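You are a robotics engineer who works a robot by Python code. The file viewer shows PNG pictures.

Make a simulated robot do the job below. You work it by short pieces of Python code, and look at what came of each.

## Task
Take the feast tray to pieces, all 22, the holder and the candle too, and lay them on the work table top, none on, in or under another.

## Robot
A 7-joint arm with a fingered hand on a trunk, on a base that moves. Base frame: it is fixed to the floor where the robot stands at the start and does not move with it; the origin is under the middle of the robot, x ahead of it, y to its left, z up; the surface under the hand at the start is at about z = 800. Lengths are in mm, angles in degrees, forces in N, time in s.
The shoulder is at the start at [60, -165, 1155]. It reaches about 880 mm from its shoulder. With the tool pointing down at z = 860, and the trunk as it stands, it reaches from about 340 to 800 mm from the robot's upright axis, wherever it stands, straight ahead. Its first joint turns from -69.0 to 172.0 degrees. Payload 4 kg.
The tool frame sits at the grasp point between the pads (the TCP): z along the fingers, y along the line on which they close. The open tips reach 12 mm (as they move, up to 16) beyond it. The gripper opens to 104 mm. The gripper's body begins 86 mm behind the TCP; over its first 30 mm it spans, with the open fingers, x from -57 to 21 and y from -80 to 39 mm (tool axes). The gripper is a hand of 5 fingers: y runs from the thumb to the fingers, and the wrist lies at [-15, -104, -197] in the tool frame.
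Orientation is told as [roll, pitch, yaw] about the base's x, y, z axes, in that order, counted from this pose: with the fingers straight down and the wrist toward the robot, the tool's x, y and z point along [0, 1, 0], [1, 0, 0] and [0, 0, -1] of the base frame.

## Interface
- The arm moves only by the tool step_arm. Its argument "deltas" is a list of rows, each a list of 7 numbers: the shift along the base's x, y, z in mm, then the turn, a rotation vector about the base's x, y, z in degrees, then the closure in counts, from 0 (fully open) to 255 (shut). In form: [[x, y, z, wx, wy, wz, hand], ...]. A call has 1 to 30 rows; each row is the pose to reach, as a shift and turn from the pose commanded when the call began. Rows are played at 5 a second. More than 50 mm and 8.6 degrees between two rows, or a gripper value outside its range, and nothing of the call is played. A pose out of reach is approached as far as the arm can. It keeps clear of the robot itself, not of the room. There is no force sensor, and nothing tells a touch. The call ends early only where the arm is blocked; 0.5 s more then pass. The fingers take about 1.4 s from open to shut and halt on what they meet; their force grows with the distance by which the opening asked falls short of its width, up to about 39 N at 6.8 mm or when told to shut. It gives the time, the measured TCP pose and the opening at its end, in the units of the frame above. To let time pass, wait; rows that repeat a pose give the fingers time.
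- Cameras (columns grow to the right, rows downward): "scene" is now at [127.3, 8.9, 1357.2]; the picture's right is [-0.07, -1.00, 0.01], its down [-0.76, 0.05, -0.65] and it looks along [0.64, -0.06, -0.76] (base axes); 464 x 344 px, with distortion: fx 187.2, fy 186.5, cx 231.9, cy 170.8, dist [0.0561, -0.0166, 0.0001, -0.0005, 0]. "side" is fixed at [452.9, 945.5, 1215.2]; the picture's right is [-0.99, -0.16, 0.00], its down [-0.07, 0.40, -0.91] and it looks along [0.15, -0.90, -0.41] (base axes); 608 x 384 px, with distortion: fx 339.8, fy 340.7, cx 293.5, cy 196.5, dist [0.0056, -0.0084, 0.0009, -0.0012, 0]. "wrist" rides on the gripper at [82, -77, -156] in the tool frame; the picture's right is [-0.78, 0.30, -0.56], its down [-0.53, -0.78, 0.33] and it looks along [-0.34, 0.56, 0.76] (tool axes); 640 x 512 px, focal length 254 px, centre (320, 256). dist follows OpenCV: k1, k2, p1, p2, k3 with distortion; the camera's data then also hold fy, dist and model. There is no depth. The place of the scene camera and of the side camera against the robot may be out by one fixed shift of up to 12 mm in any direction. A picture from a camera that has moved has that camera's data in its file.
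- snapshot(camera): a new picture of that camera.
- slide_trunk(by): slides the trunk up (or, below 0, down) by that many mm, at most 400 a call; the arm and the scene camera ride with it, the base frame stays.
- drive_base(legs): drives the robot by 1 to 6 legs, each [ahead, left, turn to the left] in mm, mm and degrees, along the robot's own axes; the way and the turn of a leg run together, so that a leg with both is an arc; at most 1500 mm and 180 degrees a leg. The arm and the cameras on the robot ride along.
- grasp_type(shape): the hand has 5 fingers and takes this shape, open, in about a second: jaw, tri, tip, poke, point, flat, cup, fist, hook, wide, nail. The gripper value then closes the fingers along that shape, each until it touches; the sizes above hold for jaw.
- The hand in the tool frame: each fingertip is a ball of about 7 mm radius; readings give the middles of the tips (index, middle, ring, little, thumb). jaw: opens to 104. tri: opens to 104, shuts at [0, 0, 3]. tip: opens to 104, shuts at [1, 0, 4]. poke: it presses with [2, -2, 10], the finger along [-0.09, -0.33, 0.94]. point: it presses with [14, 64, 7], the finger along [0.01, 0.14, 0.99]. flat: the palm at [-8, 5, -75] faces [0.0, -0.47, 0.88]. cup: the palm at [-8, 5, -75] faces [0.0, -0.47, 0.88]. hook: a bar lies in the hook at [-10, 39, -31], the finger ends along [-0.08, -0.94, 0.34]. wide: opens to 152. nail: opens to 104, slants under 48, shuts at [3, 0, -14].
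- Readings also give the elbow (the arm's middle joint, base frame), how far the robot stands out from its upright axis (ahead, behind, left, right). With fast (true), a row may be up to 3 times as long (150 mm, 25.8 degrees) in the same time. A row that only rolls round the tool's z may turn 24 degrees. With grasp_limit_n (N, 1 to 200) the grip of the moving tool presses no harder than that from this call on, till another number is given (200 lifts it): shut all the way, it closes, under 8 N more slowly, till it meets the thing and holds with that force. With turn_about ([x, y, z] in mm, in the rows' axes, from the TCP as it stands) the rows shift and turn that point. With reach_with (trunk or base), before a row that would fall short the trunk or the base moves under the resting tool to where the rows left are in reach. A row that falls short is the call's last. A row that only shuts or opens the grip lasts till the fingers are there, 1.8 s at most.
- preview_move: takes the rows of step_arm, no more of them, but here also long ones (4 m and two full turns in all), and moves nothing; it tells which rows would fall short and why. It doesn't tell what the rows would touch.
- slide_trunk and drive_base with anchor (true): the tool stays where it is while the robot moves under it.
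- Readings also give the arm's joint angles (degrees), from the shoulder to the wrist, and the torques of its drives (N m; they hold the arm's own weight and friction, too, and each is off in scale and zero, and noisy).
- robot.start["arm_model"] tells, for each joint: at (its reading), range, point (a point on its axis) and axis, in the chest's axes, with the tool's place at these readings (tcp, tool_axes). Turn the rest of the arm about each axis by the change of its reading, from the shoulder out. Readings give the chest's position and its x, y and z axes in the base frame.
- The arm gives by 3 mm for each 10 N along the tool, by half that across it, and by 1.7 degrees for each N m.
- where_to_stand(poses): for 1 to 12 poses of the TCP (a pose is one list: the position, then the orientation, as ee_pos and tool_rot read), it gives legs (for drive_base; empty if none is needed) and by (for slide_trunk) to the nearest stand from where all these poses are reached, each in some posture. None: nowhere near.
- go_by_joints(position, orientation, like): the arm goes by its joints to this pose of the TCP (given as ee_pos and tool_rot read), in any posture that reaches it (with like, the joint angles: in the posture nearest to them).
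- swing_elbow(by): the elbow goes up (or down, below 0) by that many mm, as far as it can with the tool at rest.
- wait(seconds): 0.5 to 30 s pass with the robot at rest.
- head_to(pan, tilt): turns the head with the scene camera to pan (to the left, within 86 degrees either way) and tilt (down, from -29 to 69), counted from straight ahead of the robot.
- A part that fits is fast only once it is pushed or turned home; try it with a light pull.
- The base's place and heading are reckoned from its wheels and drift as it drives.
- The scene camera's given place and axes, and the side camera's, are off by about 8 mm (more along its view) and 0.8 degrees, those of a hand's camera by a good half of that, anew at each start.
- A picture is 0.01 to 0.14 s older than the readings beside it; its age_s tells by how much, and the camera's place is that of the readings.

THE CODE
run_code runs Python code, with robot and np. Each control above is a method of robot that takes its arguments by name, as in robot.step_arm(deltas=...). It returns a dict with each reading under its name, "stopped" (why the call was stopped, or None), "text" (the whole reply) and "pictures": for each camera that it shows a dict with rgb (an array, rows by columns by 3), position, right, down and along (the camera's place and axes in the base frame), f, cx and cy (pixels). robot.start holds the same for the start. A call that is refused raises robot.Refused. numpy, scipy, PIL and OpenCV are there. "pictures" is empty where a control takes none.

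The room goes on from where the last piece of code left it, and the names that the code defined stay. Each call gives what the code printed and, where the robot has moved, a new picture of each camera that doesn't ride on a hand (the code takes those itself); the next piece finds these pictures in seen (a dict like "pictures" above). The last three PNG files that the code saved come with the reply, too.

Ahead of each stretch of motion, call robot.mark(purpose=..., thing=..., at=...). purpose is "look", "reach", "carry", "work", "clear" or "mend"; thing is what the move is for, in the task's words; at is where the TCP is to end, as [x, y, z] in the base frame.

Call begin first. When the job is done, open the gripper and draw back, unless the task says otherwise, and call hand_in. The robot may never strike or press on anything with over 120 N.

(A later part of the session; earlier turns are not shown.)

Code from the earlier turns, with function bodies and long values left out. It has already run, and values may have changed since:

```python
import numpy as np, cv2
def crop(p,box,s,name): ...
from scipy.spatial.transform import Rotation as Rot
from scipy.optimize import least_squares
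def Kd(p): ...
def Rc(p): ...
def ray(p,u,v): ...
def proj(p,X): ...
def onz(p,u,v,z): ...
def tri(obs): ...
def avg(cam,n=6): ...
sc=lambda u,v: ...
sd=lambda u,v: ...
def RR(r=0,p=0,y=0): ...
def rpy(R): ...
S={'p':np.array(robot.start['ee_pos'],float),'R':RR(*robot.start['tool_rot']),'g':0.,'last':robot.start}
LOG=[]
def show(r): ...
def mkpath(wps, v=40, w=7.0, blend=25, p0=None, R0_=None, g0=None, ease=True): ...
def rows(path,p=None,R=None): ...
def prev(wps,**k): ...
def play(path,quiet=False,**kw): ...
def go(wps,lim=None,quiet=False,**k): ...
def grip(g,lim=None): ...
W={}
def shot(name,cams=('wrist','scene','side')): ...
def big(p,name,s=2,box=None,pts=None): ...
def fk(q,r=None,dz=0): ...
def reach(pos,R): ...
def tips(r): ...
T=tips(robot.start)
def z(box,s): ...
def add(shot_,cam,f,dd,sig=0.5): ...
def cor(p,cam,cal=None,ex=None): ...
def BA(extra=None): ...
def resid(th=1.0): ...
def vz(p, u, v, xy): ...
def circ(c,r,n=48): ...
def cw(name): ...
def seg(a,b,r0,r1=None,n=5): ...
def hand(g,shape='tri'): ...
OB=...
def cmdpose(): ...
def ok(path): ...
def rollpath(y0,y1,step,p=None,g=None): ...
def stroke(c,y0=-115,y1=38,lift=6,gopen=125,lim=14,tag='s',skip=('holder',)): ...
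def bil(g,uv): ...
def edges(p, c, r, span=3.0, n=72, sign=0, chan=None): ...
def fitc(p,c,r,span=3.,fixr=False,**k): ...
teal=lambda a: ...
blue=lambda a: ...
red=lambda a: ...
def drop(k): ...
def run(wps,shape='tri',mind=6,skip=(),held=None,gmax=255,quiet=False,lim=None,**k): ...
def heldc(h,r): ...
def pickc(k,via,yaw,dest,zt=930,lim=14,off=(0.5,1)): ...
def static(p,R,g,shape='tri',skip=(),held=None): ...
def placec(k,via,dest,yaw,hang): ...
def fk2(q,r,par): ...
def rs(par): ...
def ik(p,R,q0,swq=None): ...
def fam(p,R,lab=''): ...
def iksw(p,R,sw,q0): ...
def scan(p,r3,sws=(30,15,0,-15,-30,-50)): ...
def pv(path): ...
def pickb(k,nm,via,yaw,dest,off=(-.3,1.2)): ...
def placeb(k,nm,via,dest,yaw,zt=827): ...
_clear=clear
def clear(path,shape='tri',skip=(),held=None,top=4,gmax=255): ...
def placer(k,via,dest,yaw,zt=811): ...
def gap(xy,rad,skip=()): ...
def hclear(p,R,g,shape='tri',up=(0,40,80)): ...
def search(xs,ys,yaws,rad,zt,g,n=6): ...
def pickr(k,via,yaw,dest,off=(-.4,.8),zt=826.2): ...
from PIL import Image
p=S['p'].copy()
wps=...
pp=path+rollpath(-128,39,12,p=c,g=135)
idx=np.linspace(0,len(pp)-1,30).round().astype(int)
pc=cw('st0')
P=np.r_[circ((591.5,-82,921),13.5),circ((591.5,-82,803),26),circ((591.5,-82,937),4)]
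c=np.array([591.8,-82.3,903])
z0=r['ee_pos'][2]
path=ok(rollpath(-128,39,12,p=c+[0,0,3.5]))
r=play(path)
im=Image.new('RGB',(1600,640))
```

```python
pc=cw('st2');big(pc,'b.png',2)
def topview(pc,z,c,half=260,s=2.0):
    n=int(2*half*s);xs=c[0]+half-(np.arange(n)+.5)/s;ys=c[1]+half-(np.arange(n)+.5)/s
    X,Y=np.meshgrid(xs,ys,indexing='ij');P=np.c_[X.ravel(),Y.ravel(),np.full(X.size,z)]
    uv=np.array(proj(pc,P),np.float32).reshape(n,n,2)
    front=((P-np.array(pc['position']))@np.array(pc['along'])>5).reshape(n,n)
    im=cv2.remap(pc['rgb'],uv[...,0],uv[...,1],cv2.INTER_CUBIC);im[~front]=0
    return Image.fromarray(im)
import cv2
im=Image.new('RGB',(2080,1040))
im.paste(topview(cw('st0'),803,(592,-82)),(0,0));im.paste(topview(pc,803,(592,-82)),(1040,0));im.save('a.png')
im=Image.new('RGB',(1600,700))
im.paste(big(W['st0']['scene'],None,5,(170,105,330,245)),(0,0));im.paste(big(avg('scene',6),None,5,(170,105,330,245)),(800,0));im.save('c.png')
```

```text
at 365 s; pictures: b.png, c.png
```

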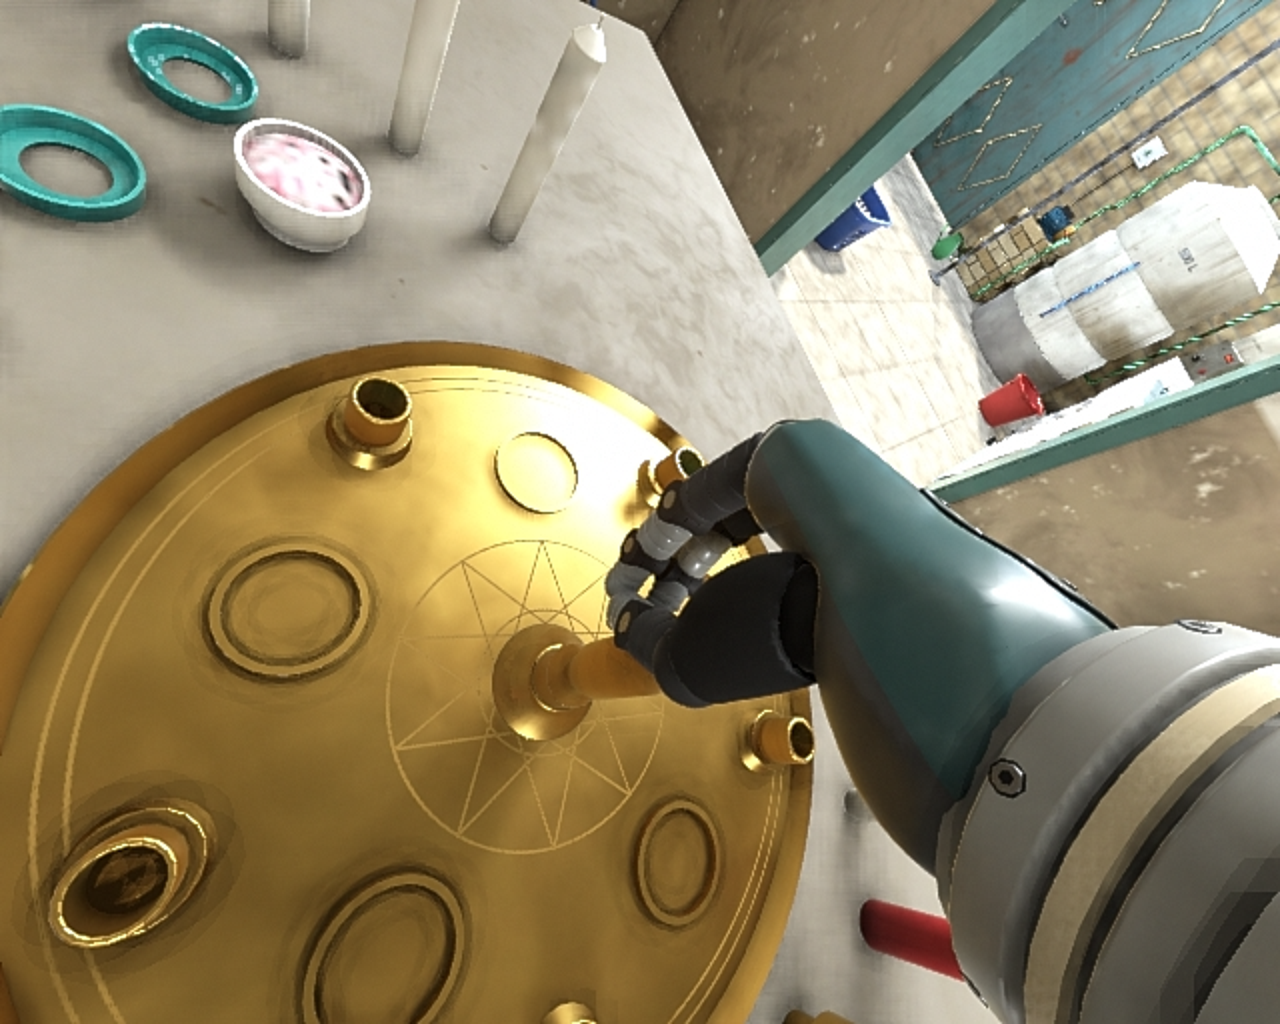

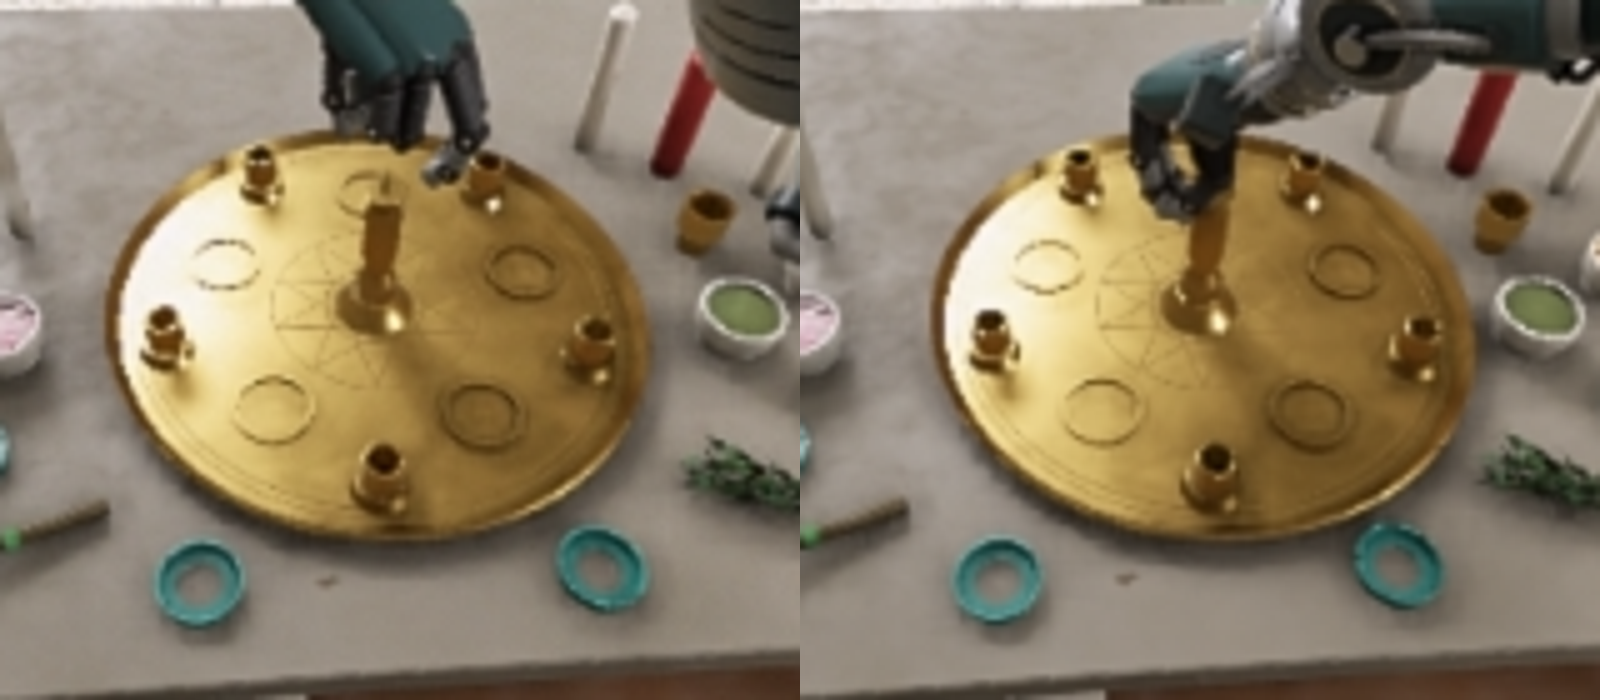

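```python
im=Image.new('RGB',(2080,1040))
im.paste(topview(cw('st0'),803,(592,-82)),(0,0));im.paste(topview(pc,803,(592,-82)),(1040,0));im.save('tv.png')
print(S['last']['text'])
```

```text
t: 364.8
ee_pos: [589.5, -80.5, 907.1]
tool_rot: [-0.5, -0.1, 39.4]
width: 5.9
shape: tri
fingertips: [[8.6, 6.2, 2.1], [-9.7, 3.5, -0.3], [-24.5, -5.0, -65.6], [-37.2, -6.5, -70.0], [2.9, -3.4, -0.4]]
joint angles: [108.2, 41.8, -122.8, 96.4, -87.7, 32.3, -164.4]
joint torques: [11.96, 0.13, 7.52, -4.12, -0.95, -0.87, -0.15]
elbow: [314.9, -375.9, 1210.4]
joints allow a turn about the tool's z of: [350.0, 0.0]
trunk travel left (down, up): [-632.0, 278.0]
robot x, y, heading: [-3.4, 1.5, 0.2]
stands out: [646.0, 243.0, 242.0, 447.0]
chest position: [-12.3, 10.8, 1139.1]
chest axes: [[0.9999, -0.0004, 0.0109], [0.0005, 0.9999, -0.0101], [-0.0109, 0.0101, 0.9999]]
head pan, tilt: [-4.2, 50.4]
at 365 s; pictures: none, as the robot has not moved
```

View tv.png

```text
The path tv.png is not an absolute path, it should start with `/`. Maybe you meant /tv.png?
```

```python
import os;print(os.getcwd(),im.size)
im.resize((1600,800),Image.LANCZOS).save('a.png')
```

```text
/workdir/runs/start0 (2080, 1040)
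at 365 s; pictures: a.png
```

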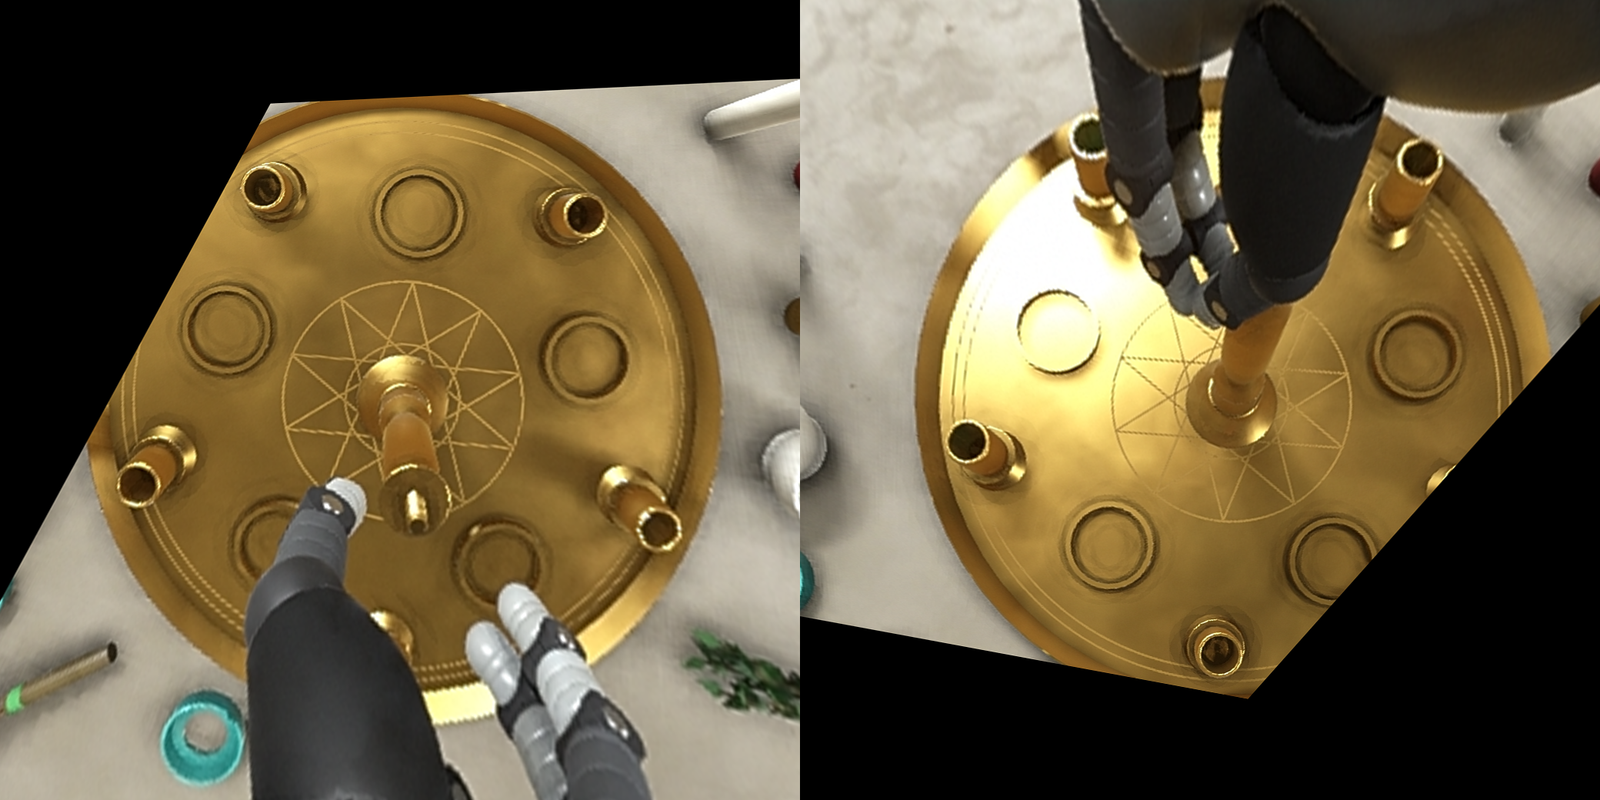

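```python
def ridge(pc,c,r,z=803,span=3):
    c=np.array(c,float);G=pc['rgb'].astype(np.float32).mean(2)
    for it in range(3):
        pts=[]
        for a in np.radians(np.arange(0,360,3)):
            rr=r+np.arange(-span,span+.01,.2);P=np.c_[c[0]+rr*np.cos(a),c[1]+rr*np.sin(a),np.full(len(rr),z)]
            uv=np.array(proj(pc,P),np.float32)
            if uv.min()<2 or uv[:,0].max()>637 or uv[:,1].max()>509: continue
            v=cv2.remap(G,uv[None,:,0],uv[None,:,1],cv2.INTER_CUBIC)[0]
            v=v-np.polyval(np.polyfit(rr,v,1),rr);v=abs(v-np.median(v));i=v.argmax()
            if v[i]>6: pts.append(P[i,:2])
        X=np.array(pts)
        s=least_squares(lambda a:np.hypot(X[:,0]-a[0],X[:,1]-a[1])-a[2],[c[0],c[1],r],loss='cauchy',f_scale=.3);c=s.x[:2];r=s.x[2]
    return c.round(2),round(r,2),int((abs(s.fun)<.5).sum())
print(ridge(cw('st0'),(590.7,-83.3),78),ridge(cw('st1'),(590.7,-83.3),78),ridge(cw('st2'),(591.4,-102.8),78))
def polar(pc,c,r0,r1,z=803):
    a=np.radians(np.arange(0,360,.25));rr=np.arange(r0,r1,.5);A,Rr=np.meshgrid(a,rr)
    P=np.c_[(c[0]+Rr*np.cos(A)).ravel(),(c[1]+Rr*np.sin(A)).ravel(),np.full(A.size,z)]
    uv=np.array(proj(pc,P),np.float32).reshape(*A.shape,2)
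    return cv2.remap(pc['rgb'],uv[...,0],uv[...,1],cv2.INTER_CUBIC)
a=polar(cw('st1'),ridge(cw('st1'),(590.7,-83.3),78)[0],30,160);b=polar(cw('st2'),ridge(cw('st2'),(591.4,-102.8),78)[0],30,160)
Image.fromarray(np.r_[a,b[::-1]]).save('a.png')
```

```text
(array([591.2, -83.8]), np.float64(77.77), 102) (array([593. , -83.4]), np.float64(77.48), 98) (array([ 590.4, -102.6]), np.float64(77.41), 95)
at 365 s; pictures: a.png
```

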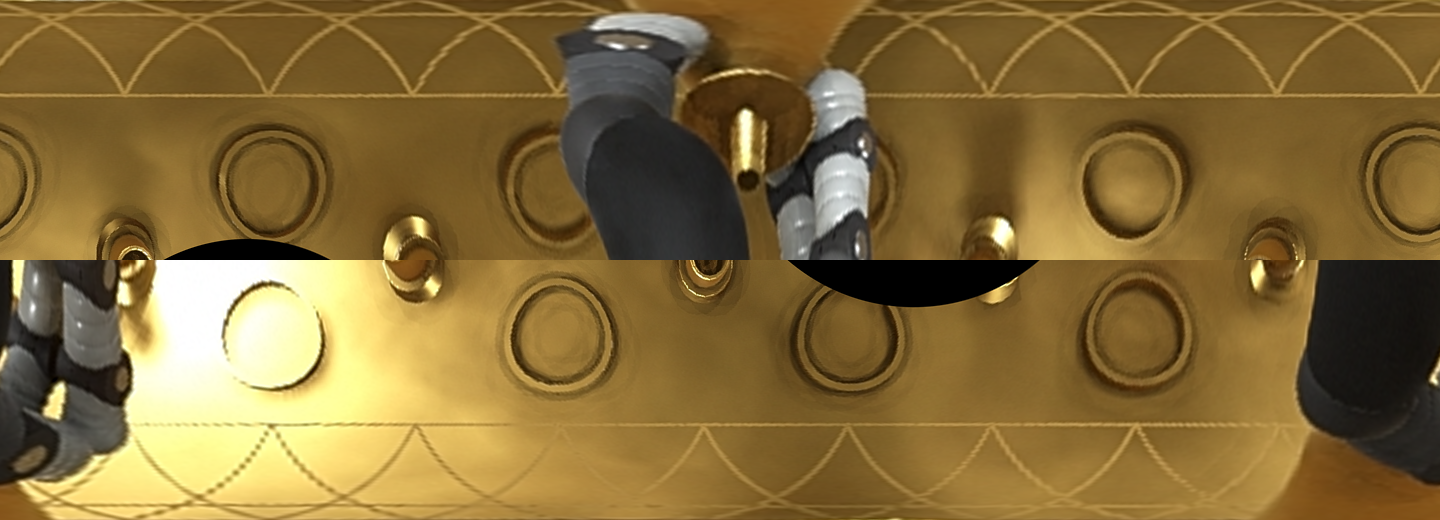

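```python
C=np.array([590.8,-102.8]);
for k in ('tray','stem','stud','stemf'): OB[k]=(*C,)+tuple(OB[k][2:])
dC=C-np.array([592,-82.5])
for k in ('postN','postL','postR','postFL','postFR'): OB[k]=(OB[k][0]+dC[0],OB[k][1]+dC[1])+tuple(OB[k][2:])
p=np.array([589.5,-80.5,907]);R=S['R'];ex=R[:,0]
c=np.array([*C,903.])
wps=[(p+ex*9,None,235),(p+ex*9,None,110),(c,RR(0,0,15),110,15),(c,RR(0,0,-128),125)]
path=mkpath(wps,w=8);print(len(path))
for i,q in enumerate(path): print(i,q[0].round(1),rpy(q[1]).round(),round(q[2]),end=' ');_clear([q],'tri',skip=('table',),held=None,top=2,gmax=255)
ok(path);
```

```text
26
0 [586.8 -76.7 906.8] [ 0.  0. 39.] 237 clear [('stem', (-4.3, 0, [0.0, -15.0, -15.0])), ('stud', (1.5, 0, [0.0, -17.0, -21.0]))]
1 [583.8 -73.5 907. ] [ 0.  0. 39.] 195 clear [('stem', (-3.2, 0, [0.0, -15.0, -9.0])), ('stud', (3.1, 0, [0.0, -19.0, -21.0]))]
2 [583.8 -73.5 907. ] [ 0.  0. 39.] 151 clear [('stem', (-3.2, 0, [0.0, -15.0, -3.0])), ('stud', (3.9, 0, [0.0, -21.0, -21.0]))]
3 [584.3 -75.3 906.8] [ 0.  0. 38.] 115 clear [('stem', (-3.5, 0, [0.0, -14.0, 3.0])), ('stud', (4.5, 0, [0.0, -23.0, -21.0]))]
4 [586.2 -83.6 905.6] [ 0.  0. 31.] 110 clear [('stem', (-4.9, 0, [0.0, -14.0, 3.0])), ('stud', (4.0, 0, [0.0, -23.0, -21.0]))]
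5 [588.5 -93.1 904.3] [ 0.  0. 23.] 110 clear [('stem', (-6.5, 0, [0.0, -14.0, 3.0])), ('stud', (3.5, 0, [0.0, -23.0, -21.0]))]
6 [ 590.4 -101.3  903.2] [ 0.  0. 15.] 110 clear [('stem', (-7.6, 0, [0.0, -14.0, 3.0])), ('stud', (3.2, 0, [0.0, -23.0, -21.0]))]
7 [ 590.8 -102.8  903. ] [0. 0. 7.] 111 clear [('stem', (-7.5, 0, [0.0, -14.0, 3.0])), ('stud', (3.5, 0, [0.0, -23.0, -21.0]))]
8 [ 590.8 -102.8  903. ] [ 0.  0. -0.] 112 clear [('stem', (-7.1, 0, [0.0, -14.0, 3.0])), ('stud', (4.0, 0, [0.0, -23.0, -21.0]))]
9 [ 590.8 -102.8  903. ] [ 0.  0. -8.] 112 clear [('stem', (-6.6, 0, [0.0, -14.0, 3.0])), ('stud', (4.5, 0, [0.0, -23.0, -21.0]))]
10 [ 590.8 -102.8  903. ] [  0.   0. -16.] 113 clear [('stem', (-6.2, 0, [0.0, -14.0, 3.0])), ('stud', (5.0, 0, [0.0, -23.0, -21.0]))]
11 [ 590.8 -102.8  903. ] [  0.   0. -24.] 114 clear [('stem', (-5.8, 0, [0.0, -14.0, 3.0])), ('stud', (5.5, 0, [0.0, -23.0, -21.0]))]
12 [ 590.8 -102.8  903. ] [  0.   0. -31.] 115 clear [('stem', (-5.4, 0, [0.0, -14.0, 3.0])), ('stud', (5.9, 0, [0.0, -23.0, -21.0]))]
13 [ 590.8 -102.8  903. ] [  0.   0. -39.] 116 clear [('stem', (-5.0, 0, [0.0, -14.0, 3.0])), ('stud', (6.4, 0, [0.0, -23.0, -21.0]))]
14 [ 590.8 -102.8  903. ] [  0.   0. -47.] 117 clear [('stem', (-4.6, 0, [0.0, -14.0, 3.0])), ('stud', (6.9, 0, [0.0, -23.0, -21.0]))]
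15 [ 590.8 -102.8  903. ] [  0.   0. -55.] 117 clear [('stem', (-4.2, 0, [0.0, -14.0, 3.0])), ('stud', (7.3, 0, [-25.0, -1.0, -46.0]))]
16 [ 590.8 -102.8  903. ] [  0.   0. -63.] 118 clear [('stem', (-3.9, 0, [0.0, -14.0, 3.0])), ('stud', (7.2, 0, [-25.0, -1.0, -46.0]))]
17 [ 590.8 -102.8  903. ] [  0.   0. -70.] 119 clear [('stem', (-3.5, 0, [0.0, -14.0, 3.0])), ('stud', (7.1, 0, [-25.0, -1.0, -46.0]))]
18 [ 590.8 -102.8  903. ] [  0.   0. -78.] 120 clear [('stem', (-3.2, 0, [-9.0, 21.0, 4.0])), ('stud', (7.0, 0, [-25.0, -1.0, -46.0]))]
19 [ 590.8 -102.8  903. ] [  0.   0. -86.] 121 clear [('stem', (-3.9, 0, [-9.0, 21.0, 4.0])), ('stud', (6.9, 0, [-25.0, -1.0, -46.0]))]
20 [ 590.8 -102.8  903. ] [  0.   0. -94.] 121 clear [('stem', (-4.7, 0, [-9.0, 21.0, 4.0])), ('stud', (6.9, 0, [-25.0, -1.0, -46.0]))]
21 [ 590.8 -102.8  903. ] [   0.    0. -102.] 122 clear [('stem', (-5.4, 0, [-9.0, 21.0, 4.0])), ('stud', (6.9, 0, [-25.0, -1.0, -46.0]))]
22 [ 590.8 -102.8  903. ] [   0.    0. -109.] 123 clear [('stem', (-6.0, 0, [-9.0, 20.0, 4.0])), ('stud', (6.8, 0, [-25.0, -1.0, -46.0]))]
23 [ 590.8 -102.8  903. ] [   0.    0. -117.] 124 clear [('stem', (-6.7, 0, [-9.0, 20.0, 4.0])), ('stud', (6.8, 0, [-25.0, -1.0, -46.0]))]
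24 [ 590.8 -102.8  903. ] [   0.    0. -125.] 125 clear [('stem', (-7.3, 0, [-9.0, 20.0, 4.0])), ('stud', (6.8, 0, [-25.0, -1.0, -46.0]))]
25 [ 590.8 -102.8  903. ] [   0.    0. -128.] 125 clear [('stem', (-7.5, 0, [-9.0, 20.0, 4.0])), ('stud', (6.8, 0, [-25.0, -1.0, -46.0]))]
at 365 s; pictures: scene, side
```

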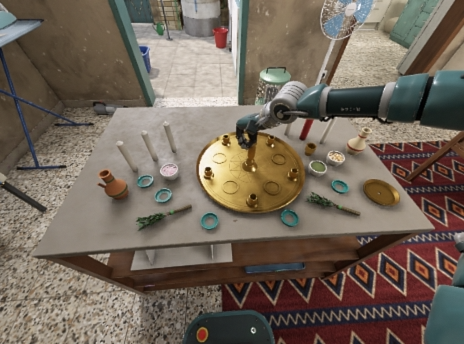

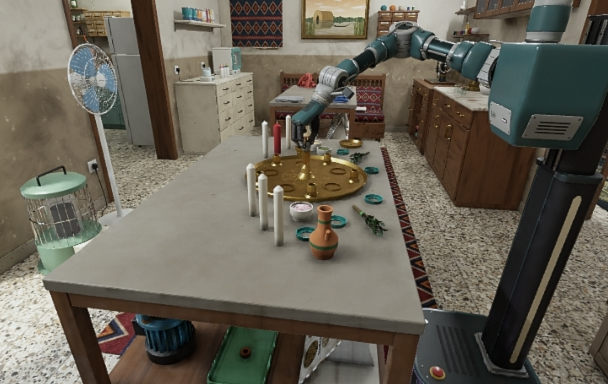

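```python
def dstem(q):
    H=hand(q[2]);X=q[0]+H[:,:3]@q[1].T;rho=np.hypot(X[:,0]-C[0],X[:,1]-C[1]);out=[]
    for z0,z1,r in ((850,912,11.3),(917,922,14.5),(922,937,4)):
        dz=np.maximum(np.maximum(z0-X[:,2],X[:,2]-z1),0);out.append(round((np.hypot(np.maximum(rho-r,0),dz)-H[:,3]).min(),1))
    return out
wps=[(p+ex*10,None,245),(p+ex*10,None,105),(c,RR(0,0,15),105,15),(c,RR(0,0,-128),125)]
path=mkpath(wps,w=8)
for i,q in enumerate(path): print(i,q[0].round(1),rpy(q[1]).round(),round(q[2]),dstem(q))
```

```text
0 [585.9 -75.8 906.8] [ 0.  0. 39.] 240 [np.float64(4.8), np.float64(0.8), np.float64(7.9)]
1 [583.2 -72.7 907. ] [ 0.  0. 39.] 199 [np.float64(9.4), np.float64(7.2), np.float64(8.1)]
2 [583.2 -72.7 907. ] [ 0.  0. 39.] 155 [np.float64(12.3), np.float64(11.4), np.float64(8.1)]
3 [583.4 -73.7 906.9] [ 0.  0. 38.] 115 [np.float64(16.7), np.float64(16.1), np.float64(7.9)]
4 [585.4 -81.2 905.9] [ 0.  0. 32.] 105 [np.float64(18.0), np.float64(18.0), np.float64(6.7)]
5 [587.8 -91.1 904.6] [ 0.  0. 24.] 105 [np.float64(18.1), np.float64(18.8), np.float64(7.8)]
6 [ 590.2 -100.3  903.3] [ 0.  0. 16.] 105 [np.float64(18.3), np.float64(19.5), np.float64(13.5)]
7 [ 590.8 -102.8  903. ] [0. 0. 9.] 106 [np.float64(18.1), np.float64(19.5), np.float64(15.5)]
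8 [ 590.8 -102.8  903. ] [0. 0. 1.] 107 [np.float64(17.9), np.float64(19.2), np.float64(15.5)]
9 [ 590.8 -102.8  903. ] [ 0.  0. -7.] 108 [np.float64(17.7), np.float64(19.0), np.float64(15.5)]
10 [ 590.8 -102.8  903. ] [  0.   0. -15.] 109 [np.float64(17.4), np.float64(18.8), np.float64(15.5)]
11 [ 590.8 -102.8  903. ] [  0.   0. -23.] 110 [np.float64(17.2), np.float64(18.6), np.float64(15.5)]
12 [ 590.8 -102.8  903. ] [  0.   0. -31.] 111 [np.float64(17.0), np.float64(18.4), np.float64(15.5)]
13 [ 590.8 -102.8  903. ] [  0.   0. -39.] 112 [np.float64(16.8), np.float64(18.2), np.float64(15.5)]
14 [ 590.8 -102.8  903. ] [  0.   0. -46.] 114 [np.float64(16.5), np.float64(18.0), np.float64(15.5)]
15 [ 590.8 -102.8  903. ] [  0.   0. -54.] 115 [np.float64(16.3), np.float64(17.8), np.float64(15.5)]
16 [ 590.8 -102.8  903. ] [  0.   0. -62.] 116 [np.float64(16.1), np.float64(17.6), np.float64(15.5)]
17 [ 590.8 -102.8  903. ] [  0.   0. -70.] 117 [np.float64(15.9), np.float64(17.4), np.float64(15.5)]
18 [ 590.8 -102.8  903. ] [  0.   0. -78.] 118 [np.float64(15.6), np.float64(17.2), np.float64(15.5)]
19 [ 590.8 -102.8  903. ] [  0.   0. -86.] 119 [np.float64(15.4), np.float64(17.0), np.float64(15.5)]
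20 [ 590.8 -102.8  903. ] [  0.   0. -94.] 120 [np.float64(15.2), np.float64(16.8), np.float64(15.5)]
21 [ 590.8 -102.8  903. ] [   0.    0. -101.] 121 [np.float64(15.0), np.float64(16.6), np.float64(15.5)]
22 [ 590.8 -102.8  903. ] [   0.    0. -109.] 122 [np.float64(14.7), np.float64(16.4), np.float64(15.5)]
23 [ 590.8 -102.8  903. ] [   0.    0. -117.] 123 [np.float64(14.5), np.float64(16.2), np.float64(15.5)]
24 [ 590.8 -102.8  903. ] [   0.    0. -125.] 125 [np.float64(14.3), np.float64(16.0), np.float64(15.5)]
25 [ 590.8 -102.8  903. ] [   0.    0. -128.] 125 [np.float64(14.2), np.float64(15.9), np.float64(15.5)]
at 365 s; pictures: none, as the robot has not moved
```

```python
robot.mark(purpose='mend',thing='stem',at=list(c))
r=play([(p+ex*4,R,255),(p+ex*10,R,240),(p+ex*10,R,105)]);print(r['fingertips'])
assert r['width']>50
path=ok(mkpath([(c,RR(0,0,15),105,15)],w=8)[:-1]);y=rpy(path[-1][1])[2]
path=ok(path+[(c,RR(0,0,a),105+20*(y-a)/(y+128)) for a in np.r_[np.linspace(y,-122,11)[1:],-128]])
print(min(min(dstem(q)) for q in path))
r=play(path);shot('st3',('wrist',));print(ridge(cw('st3'),C,77.5))
r=grip(255,lim=24);shot('st4');print(ridge(cw('st4'),C,77.5))
big(W['st4']['wrist'],'a.png',5,(200,180,400,380))
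```

```text
t 366.3 pos [583.5, -74.3, 906.7] rot [-0.2, 0.1, 39.1] w 59.5 stop None | cmd [583.2 -72.7 907. ] [ 0.  0. 39.]
  q [108.7, 41.4, -123.3, 98.1, -90.1, 32.3, -160.5] tq [11.5, -2.16, 8.17, -1.36, 0.01, -0.91, 0.05] elbow [316.7, -378.8, 1213.4]
[[9.7, 36.6, 4.1], [-8.4, 36.6, 4.1], [-25.1, -6.6, -54.9], [-37.1, -8.2, -62.1], [0.9, -38.4, 3.3]]
6.5
Traceback (most recent call last):
  File "code102", line 7, in <module>
    r=play(path);shot('st3',('wrist',));print(ridge(cw('st3'),C,77.5))
  File "code4", line 43, in play
    r=robot.step_arm(deltas=rows(c),**kw);S['last']=r;LOG.append({k:v for k,v in r.items() if k!='pictures'})
Refused: row 5 steps farther than a row can; nothing moved
at 366 s; pictures: scene, side
```

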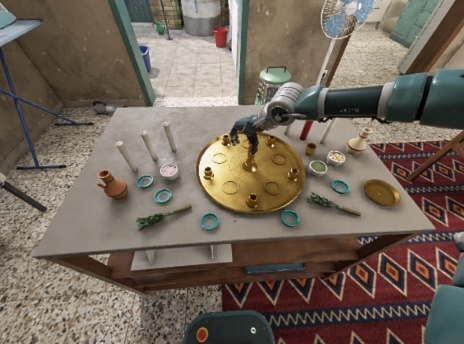

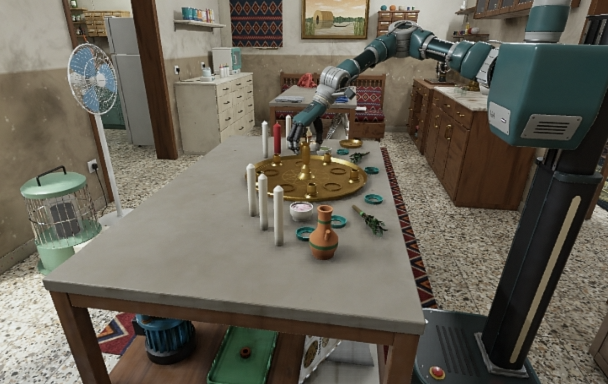

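```python
p1=S['p'].copy()
path=[(p1+(c-p1)*s,RR(0,0,39-a),105) for s,a in ((.15,4),(.45,12),(.78,20),(1,28))]
path=ok(path+[(c,RR(0,0,a),105+20*(11-a)/139) for a in np.r_[np.linspace(11,-122,11)[1:],-128]])
print(min(min(dstem(q)) for q in path))
r=play(path);shot('st3',('wrist',));print(ridge(cw('st3'),C,77.5))
r=grip(255,lim=24);shot('st4');print(ridge(cw('st4'),C,77.5))
big(W['st4']['wrist'],'a.png',5,(200,180,400,380))
```

```text
6.5
t 369.8 pos [591.1, -102.9, 903.1] rot [0.1, 0.3, -127.8] w 52.5 stop None | cmd [ 590.8 -102.8  903. ] [   0.    0. -128.]
  q [95.9, 9.6, -114.7, 52.3, -78.3, 110.9, -14.0] tq [14.71, 0.96, 4.97, -1.49, -0.16, 0.58, 0.02] elbow [396.2, -205.1, 1169.0]
(array([ 589. , -103.8]), np.float64(77.47), 100)
t 371.7 pos [591.4, -104.5, 903.4] rot [0.3, 0.4, -127.7] w 19.4 stop None | cmd [ 590.8 -102.8  903. ] [   0.    0. -128.]
  q [95.9, 9.6, -114.7, 52.3, -78.4, 110.8, -14.2] tq [13.79, 0.17, 4.88, -1.54, 0.1, 0.83, 0.0] elbow [396.2, -205.1, 1169.0]
  tips [[8.4, 14.4, 4.1], [-8.6, 15.7, 3.5], [-25.2, -5.9, -56.8], [-36.1, -7.3, -63.2], [0.5, -17.8, 3.2]]
(array([ 590.2, -102.8]), np.float64(77.53), 97)
at 372 s; pictures: scene, side, a.png
```

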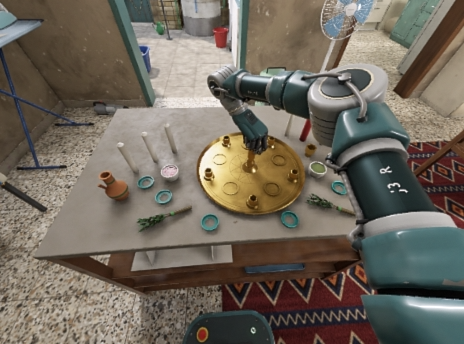

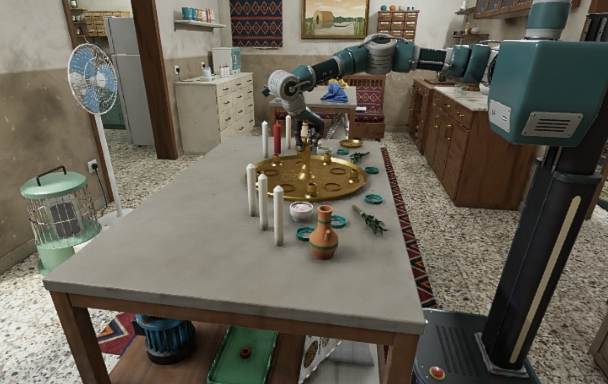

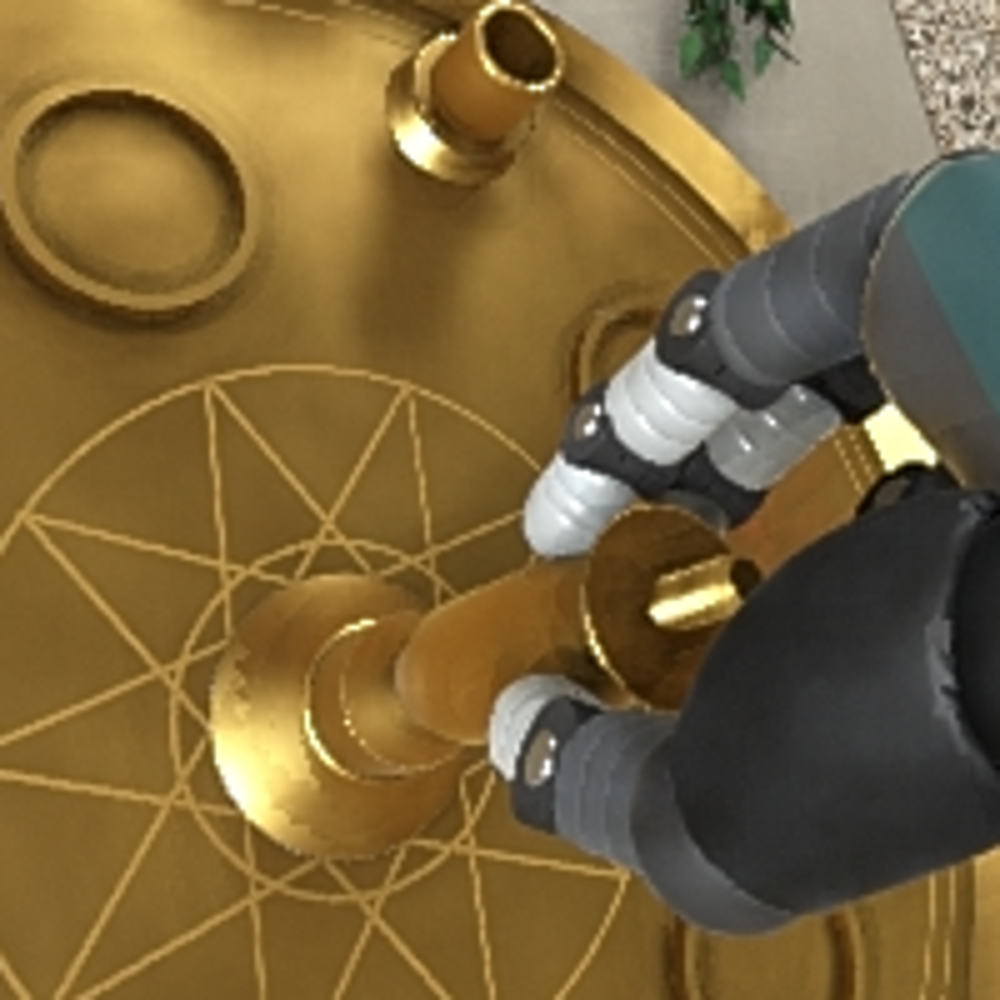

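```python
robot.mark(purpose='work',thing='stem',at=list(c))
def trot(a,b):
    ca=ridge(cw(a),C,77.5)[0];cb=ridge(cw(b),C,77.5)[0]
    f=lambda n,cc:(lambda g:g-cv2.GaussianBlur(g,(0,0),5))(polar(cw(n),cc,45,74).astype(np.float32).mean(2)).clip(-25,25)
    A,B=f(a,ca),f(b,cb);sc=[(abs(A)*np.roll(abs(B),-k,1)).sum() for k in range(-70,71)]
    return ca,cb,(np.argmax(sc)-70)*.25
r=play(ok(rollpath(-128,-100,7)));print(r['fingertips']);shot('st5');print(trot('st4','st5'))
im=Image.new('RGB',(1600,800))
im.paste(big(W['st4']['wrist'],None,6.6,(240,250,360,370)),(0,0));im.paste(big(W['st5']['wrist'],None,6.6,(240,250,360,370)),(800,0));im.save('a.png')
```

```text
t 373.5 pos [590.6, -101.9, 902.7] rot [0.0, 0.1, -100.0] w 15.8 stop None | cmd [ 590.8 -102.8  903. ] [   0.    0. -100.]
  q [99.8, 13.8, -117.0, 68.6, -88.9, 103.1, -29.9] tq [14.2, 1.46, 4.85, -1.8, -1.15, 0.26, -0.07] elbow [391.1, -231.6, 1190.2]
[[8.8, 13.1, 2.9], [-10.3, 14.4, 3.8], [-26.3, -5.4, -65.1], [-37.4, -5.3, -71.4], [7.8, -16.4, 2.3]]
(array([ 590.2, -102.8]), array([ 590., -102.]), np.float64(0.0))
at 373 s; pictures: scene, side, a.png
```

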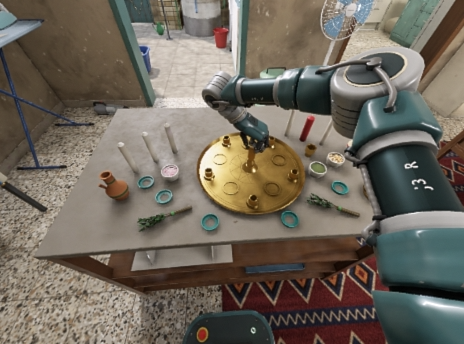

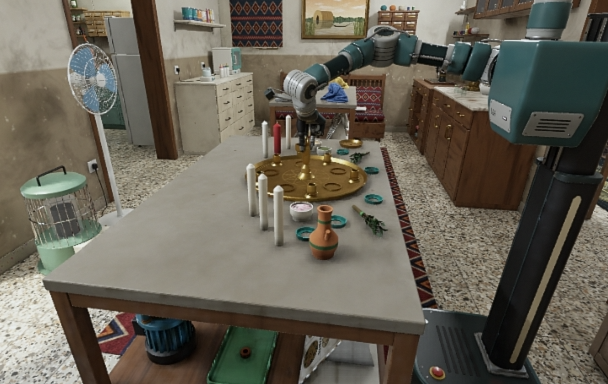

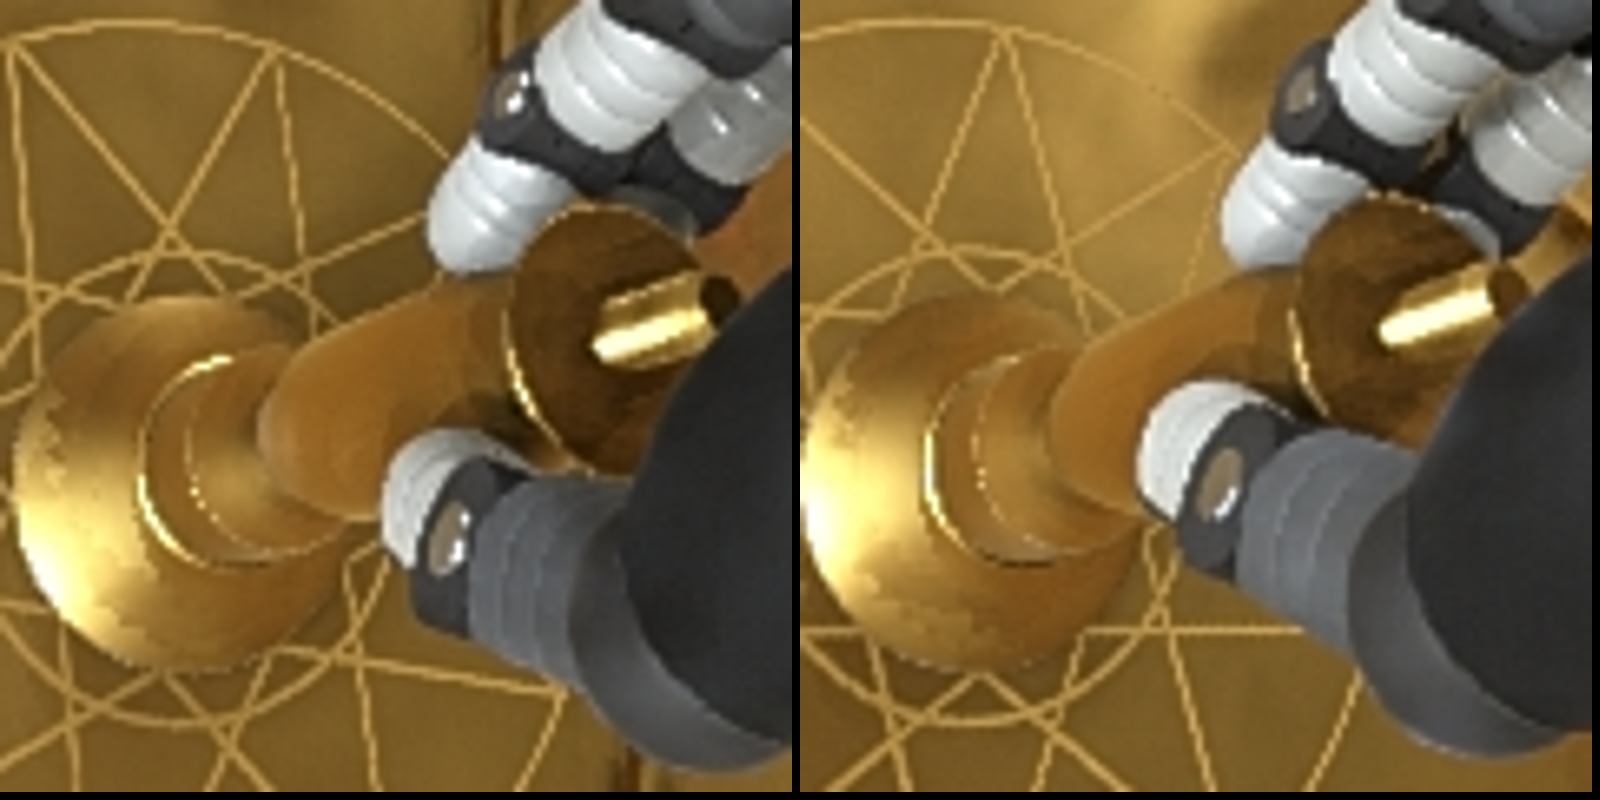

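```python
print(robot.start['arm_model'])
def enh(p,box,s=12):
    a=np.array(big(p,None,s,box)).astype(np.float32)[...,0]
    a=np.log(a+5);a=a-cv2.GaussianBlur(a,(0,0),s*5)
    return Image.fromarray(np.clip(128+a*700,0,255).astype(np.uint8))
im=Image.new('L',(1620,810))
im.paste(enh(W['st4']['wrist'],(265,265,355,355),9),(0,0));im.paste(enh(W['st5']['wrist'],(265,265,355,355),9),(810,0));im.save('a.png')
```

```text
{'at': [125.09, -0.41, -73.11, 102.6, -87.76, 106.34, -76.5], 'range': [[-66.0, 170.0], [-23.0, 147.0], [-147.0, 147.0], [2.0, 144.0], [-164.0, 164.0], [-115.0, 115.0], [-172.0, 172.0]], 'point': [[71.5, -108.2, -3.3], [71.4, -178.2, -4.1], [155.5, -178.1, 53.7], [348.2, -158.9, 193.5], [328.1, -59.4, 217.6], [252.8, 143.2, 243.0], [285.1, 144.2, 198.5]], 'axis': [[-0.0001, -0.9999, -0.0114], [0.5667, 0.0094, -0.8239], [0.8239, 0.0006, 0.5667], [-0.5406, -0.2994, 0.7862], [-0.3458, 0.931, 0.1168], [-0.7874, -0.2203, -0.5757], [0.5869, 0.0174, -0.8095]], 'slides': [False, False, False, False, False, False, False], 'tcp': [353.6, 162.5, 44.2], 'tool_axes': [[0.0008, 0.9998, 0.022], [0.9998, -0.0004, -0.0185], [-0.0185, 0.022, -0.9996]]}
at 373 s; pictures: a.png
```

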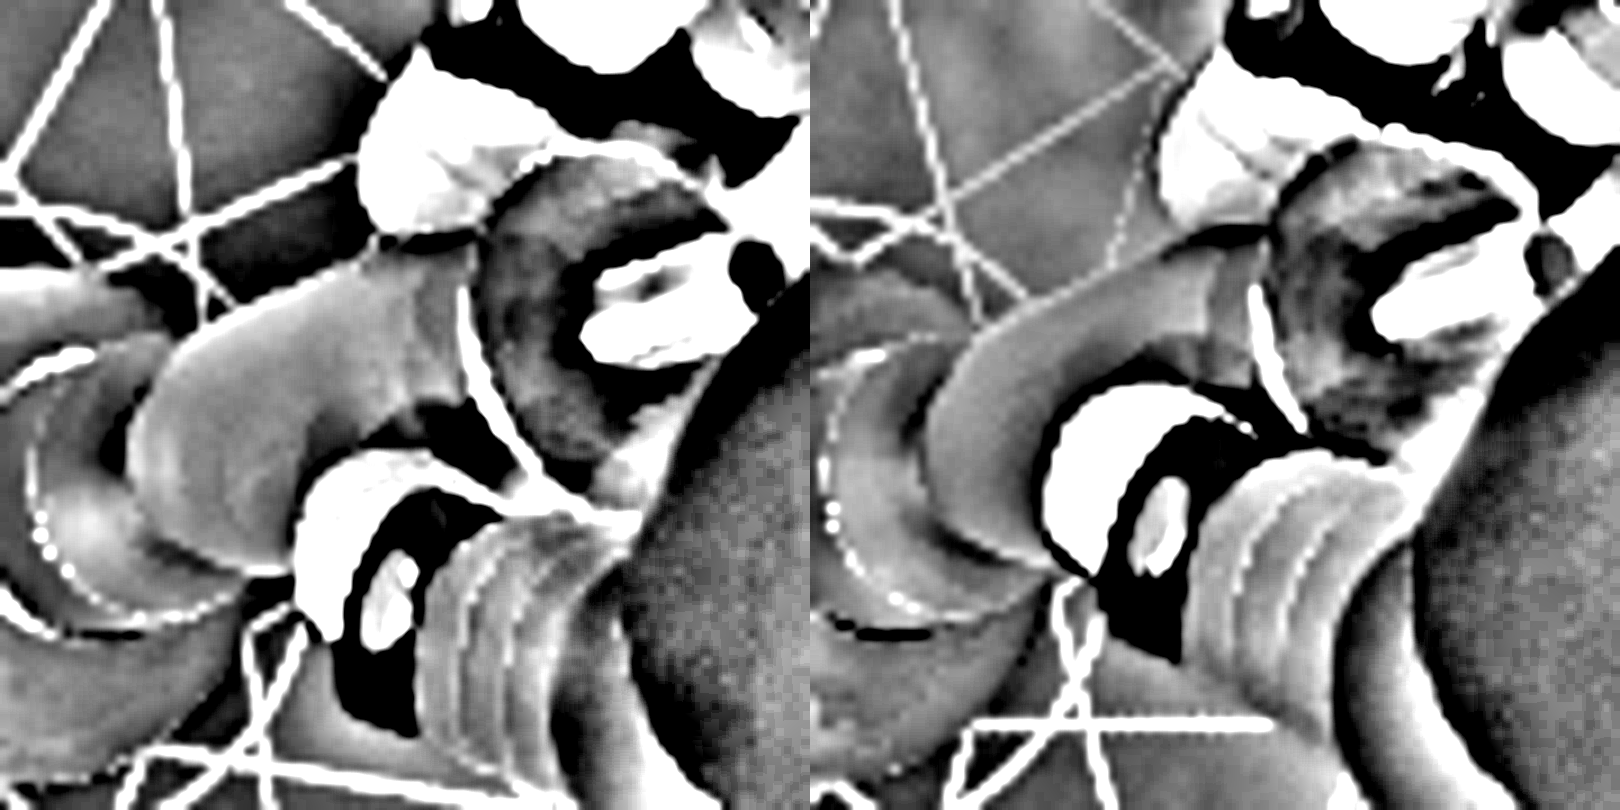

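```python
AM=robot.start['arm_model'];print(LOG[-1].keys())
def fk(q):
    pts=[np.array(x,float) for x in AM['point']];ax=[np.array(x,float) for x in AM['axis']];tcp=np.array(AM['tcp'],float);Rs=[];Rm=np.eye(3)
    for i in range(7):
        Ri=Rot.from_rotvec(ax[i]/np.linalg.norm(ax[i])*np.radians(q[i]-AM['at'][i])).as_matrix()
        for j in range(i+1,7): pts[j]=pts[i]+Ri@(pts[j]-pts[i]);ax[j]=Ri@ax[j]
        tcp=pts[i]+Ri@(tcp-pts[i]);Rm=Ri@Rm;Rs.append(Rm)
    return np.array(pts),np.array(ax),tcp,Rs
def greg(l):
    q=l['joint_angles'];pts,ax,tcp,Rs=fk(q);g=np.array(l['chest_axes'])@np.array([0,0,1.])
    Y=np.zeros((7,21+7))
    for i in range(7):
        for k in range(i,7):
            for a in range(3): Y[i,3*k+a]=ax[i]@np.cross(Rs[k][:,a],g)
        Y[i,21+i]=1
    J=np.c_[np.cross(ax,(tcp-pts)/1000),ax]
    return Y,J
U=[l for l in LOG if l['t']>125 or l['width']>50]
U=[l for l in U if not(360<l['t']<366 or l['t']>371)]
Yall=np.concatenate([greg(l)[0] for l in U]);T=np.concatenate([l['joint_torques'] for l in U])
TH=[]
for i in range(7):
    Yi=Yall[i::7];Ti=T[i::7];s=least_squares(lambda a:np.r_[Yi@a-Ti,1e-2*a],np.zeros(28),loss='soft_l1',f_scale=.3 if i<4 else .08);TH.append(s.x);print(i,np.std(Yi@s.x-Ti).round(3),end='; ')
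sig=np.array([.5,.6,.3,.3,.1,.1,.05])
def wrench(l):
    Y,J=greg(l);res=np.array(l['joint_torques'])-np.array([Y[i]@TH[i] for i in range(7)])
    A=np.r_[J/sig[:,None],np.diag([.02,.02,.02,5,5,.3])];w=np.linalg.lstsq(A,np.r_[res/sig,np.zeros(6)],rcond=None)[0]
    return w.round(2),res.round(2)
print()
for l in LOG:
    p=l['ee_pos']
    if abs(p[0]-591)<8 and abs(p[1]+92)<18 and (l['width']<35 and (20<l['t']<122 or l['t']>350)): print(l['t'],l['tool_rot'][2],l['fingertips'][0][:2],l['fingertips'][1][:2],l['fingertips'][4][:2],wrench(l)[0],wrench(l)[1][4:])
```

```text
dict_keys(['stopped', 'text', 't', 'ee_pos', 'tool_rot', 'width', 'shape', 'fingertips', 'joint angles', 'joint torques', 'elbow', "joints allow a turn about the tool's z of", 'trunk travel left (down, up)', 'robot x, y, heading', 'stands out', 'chest position', 'chest axes', 'head pan, tilt'])
Traceback (most recent call last):
  File "code106", line 20, in <module>
    Yall=np.concatenate([greg(l)[0] for l in U]);T=np.concatenate([l['joint_torques'] for l in U])
                         ~~~~^^^
  File "code106", line 10, in greg
    q=l['joint_angles'];pts,ax,tcp,Rs=fk(q);g=np.array(l['chest_axes'])@np.array([0,0,1.])
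      ~^^^^^^^^^^^^^^^^
KeyError: 'joint_angles'
at 373 s; pictures: none, as the robot has not moved
```

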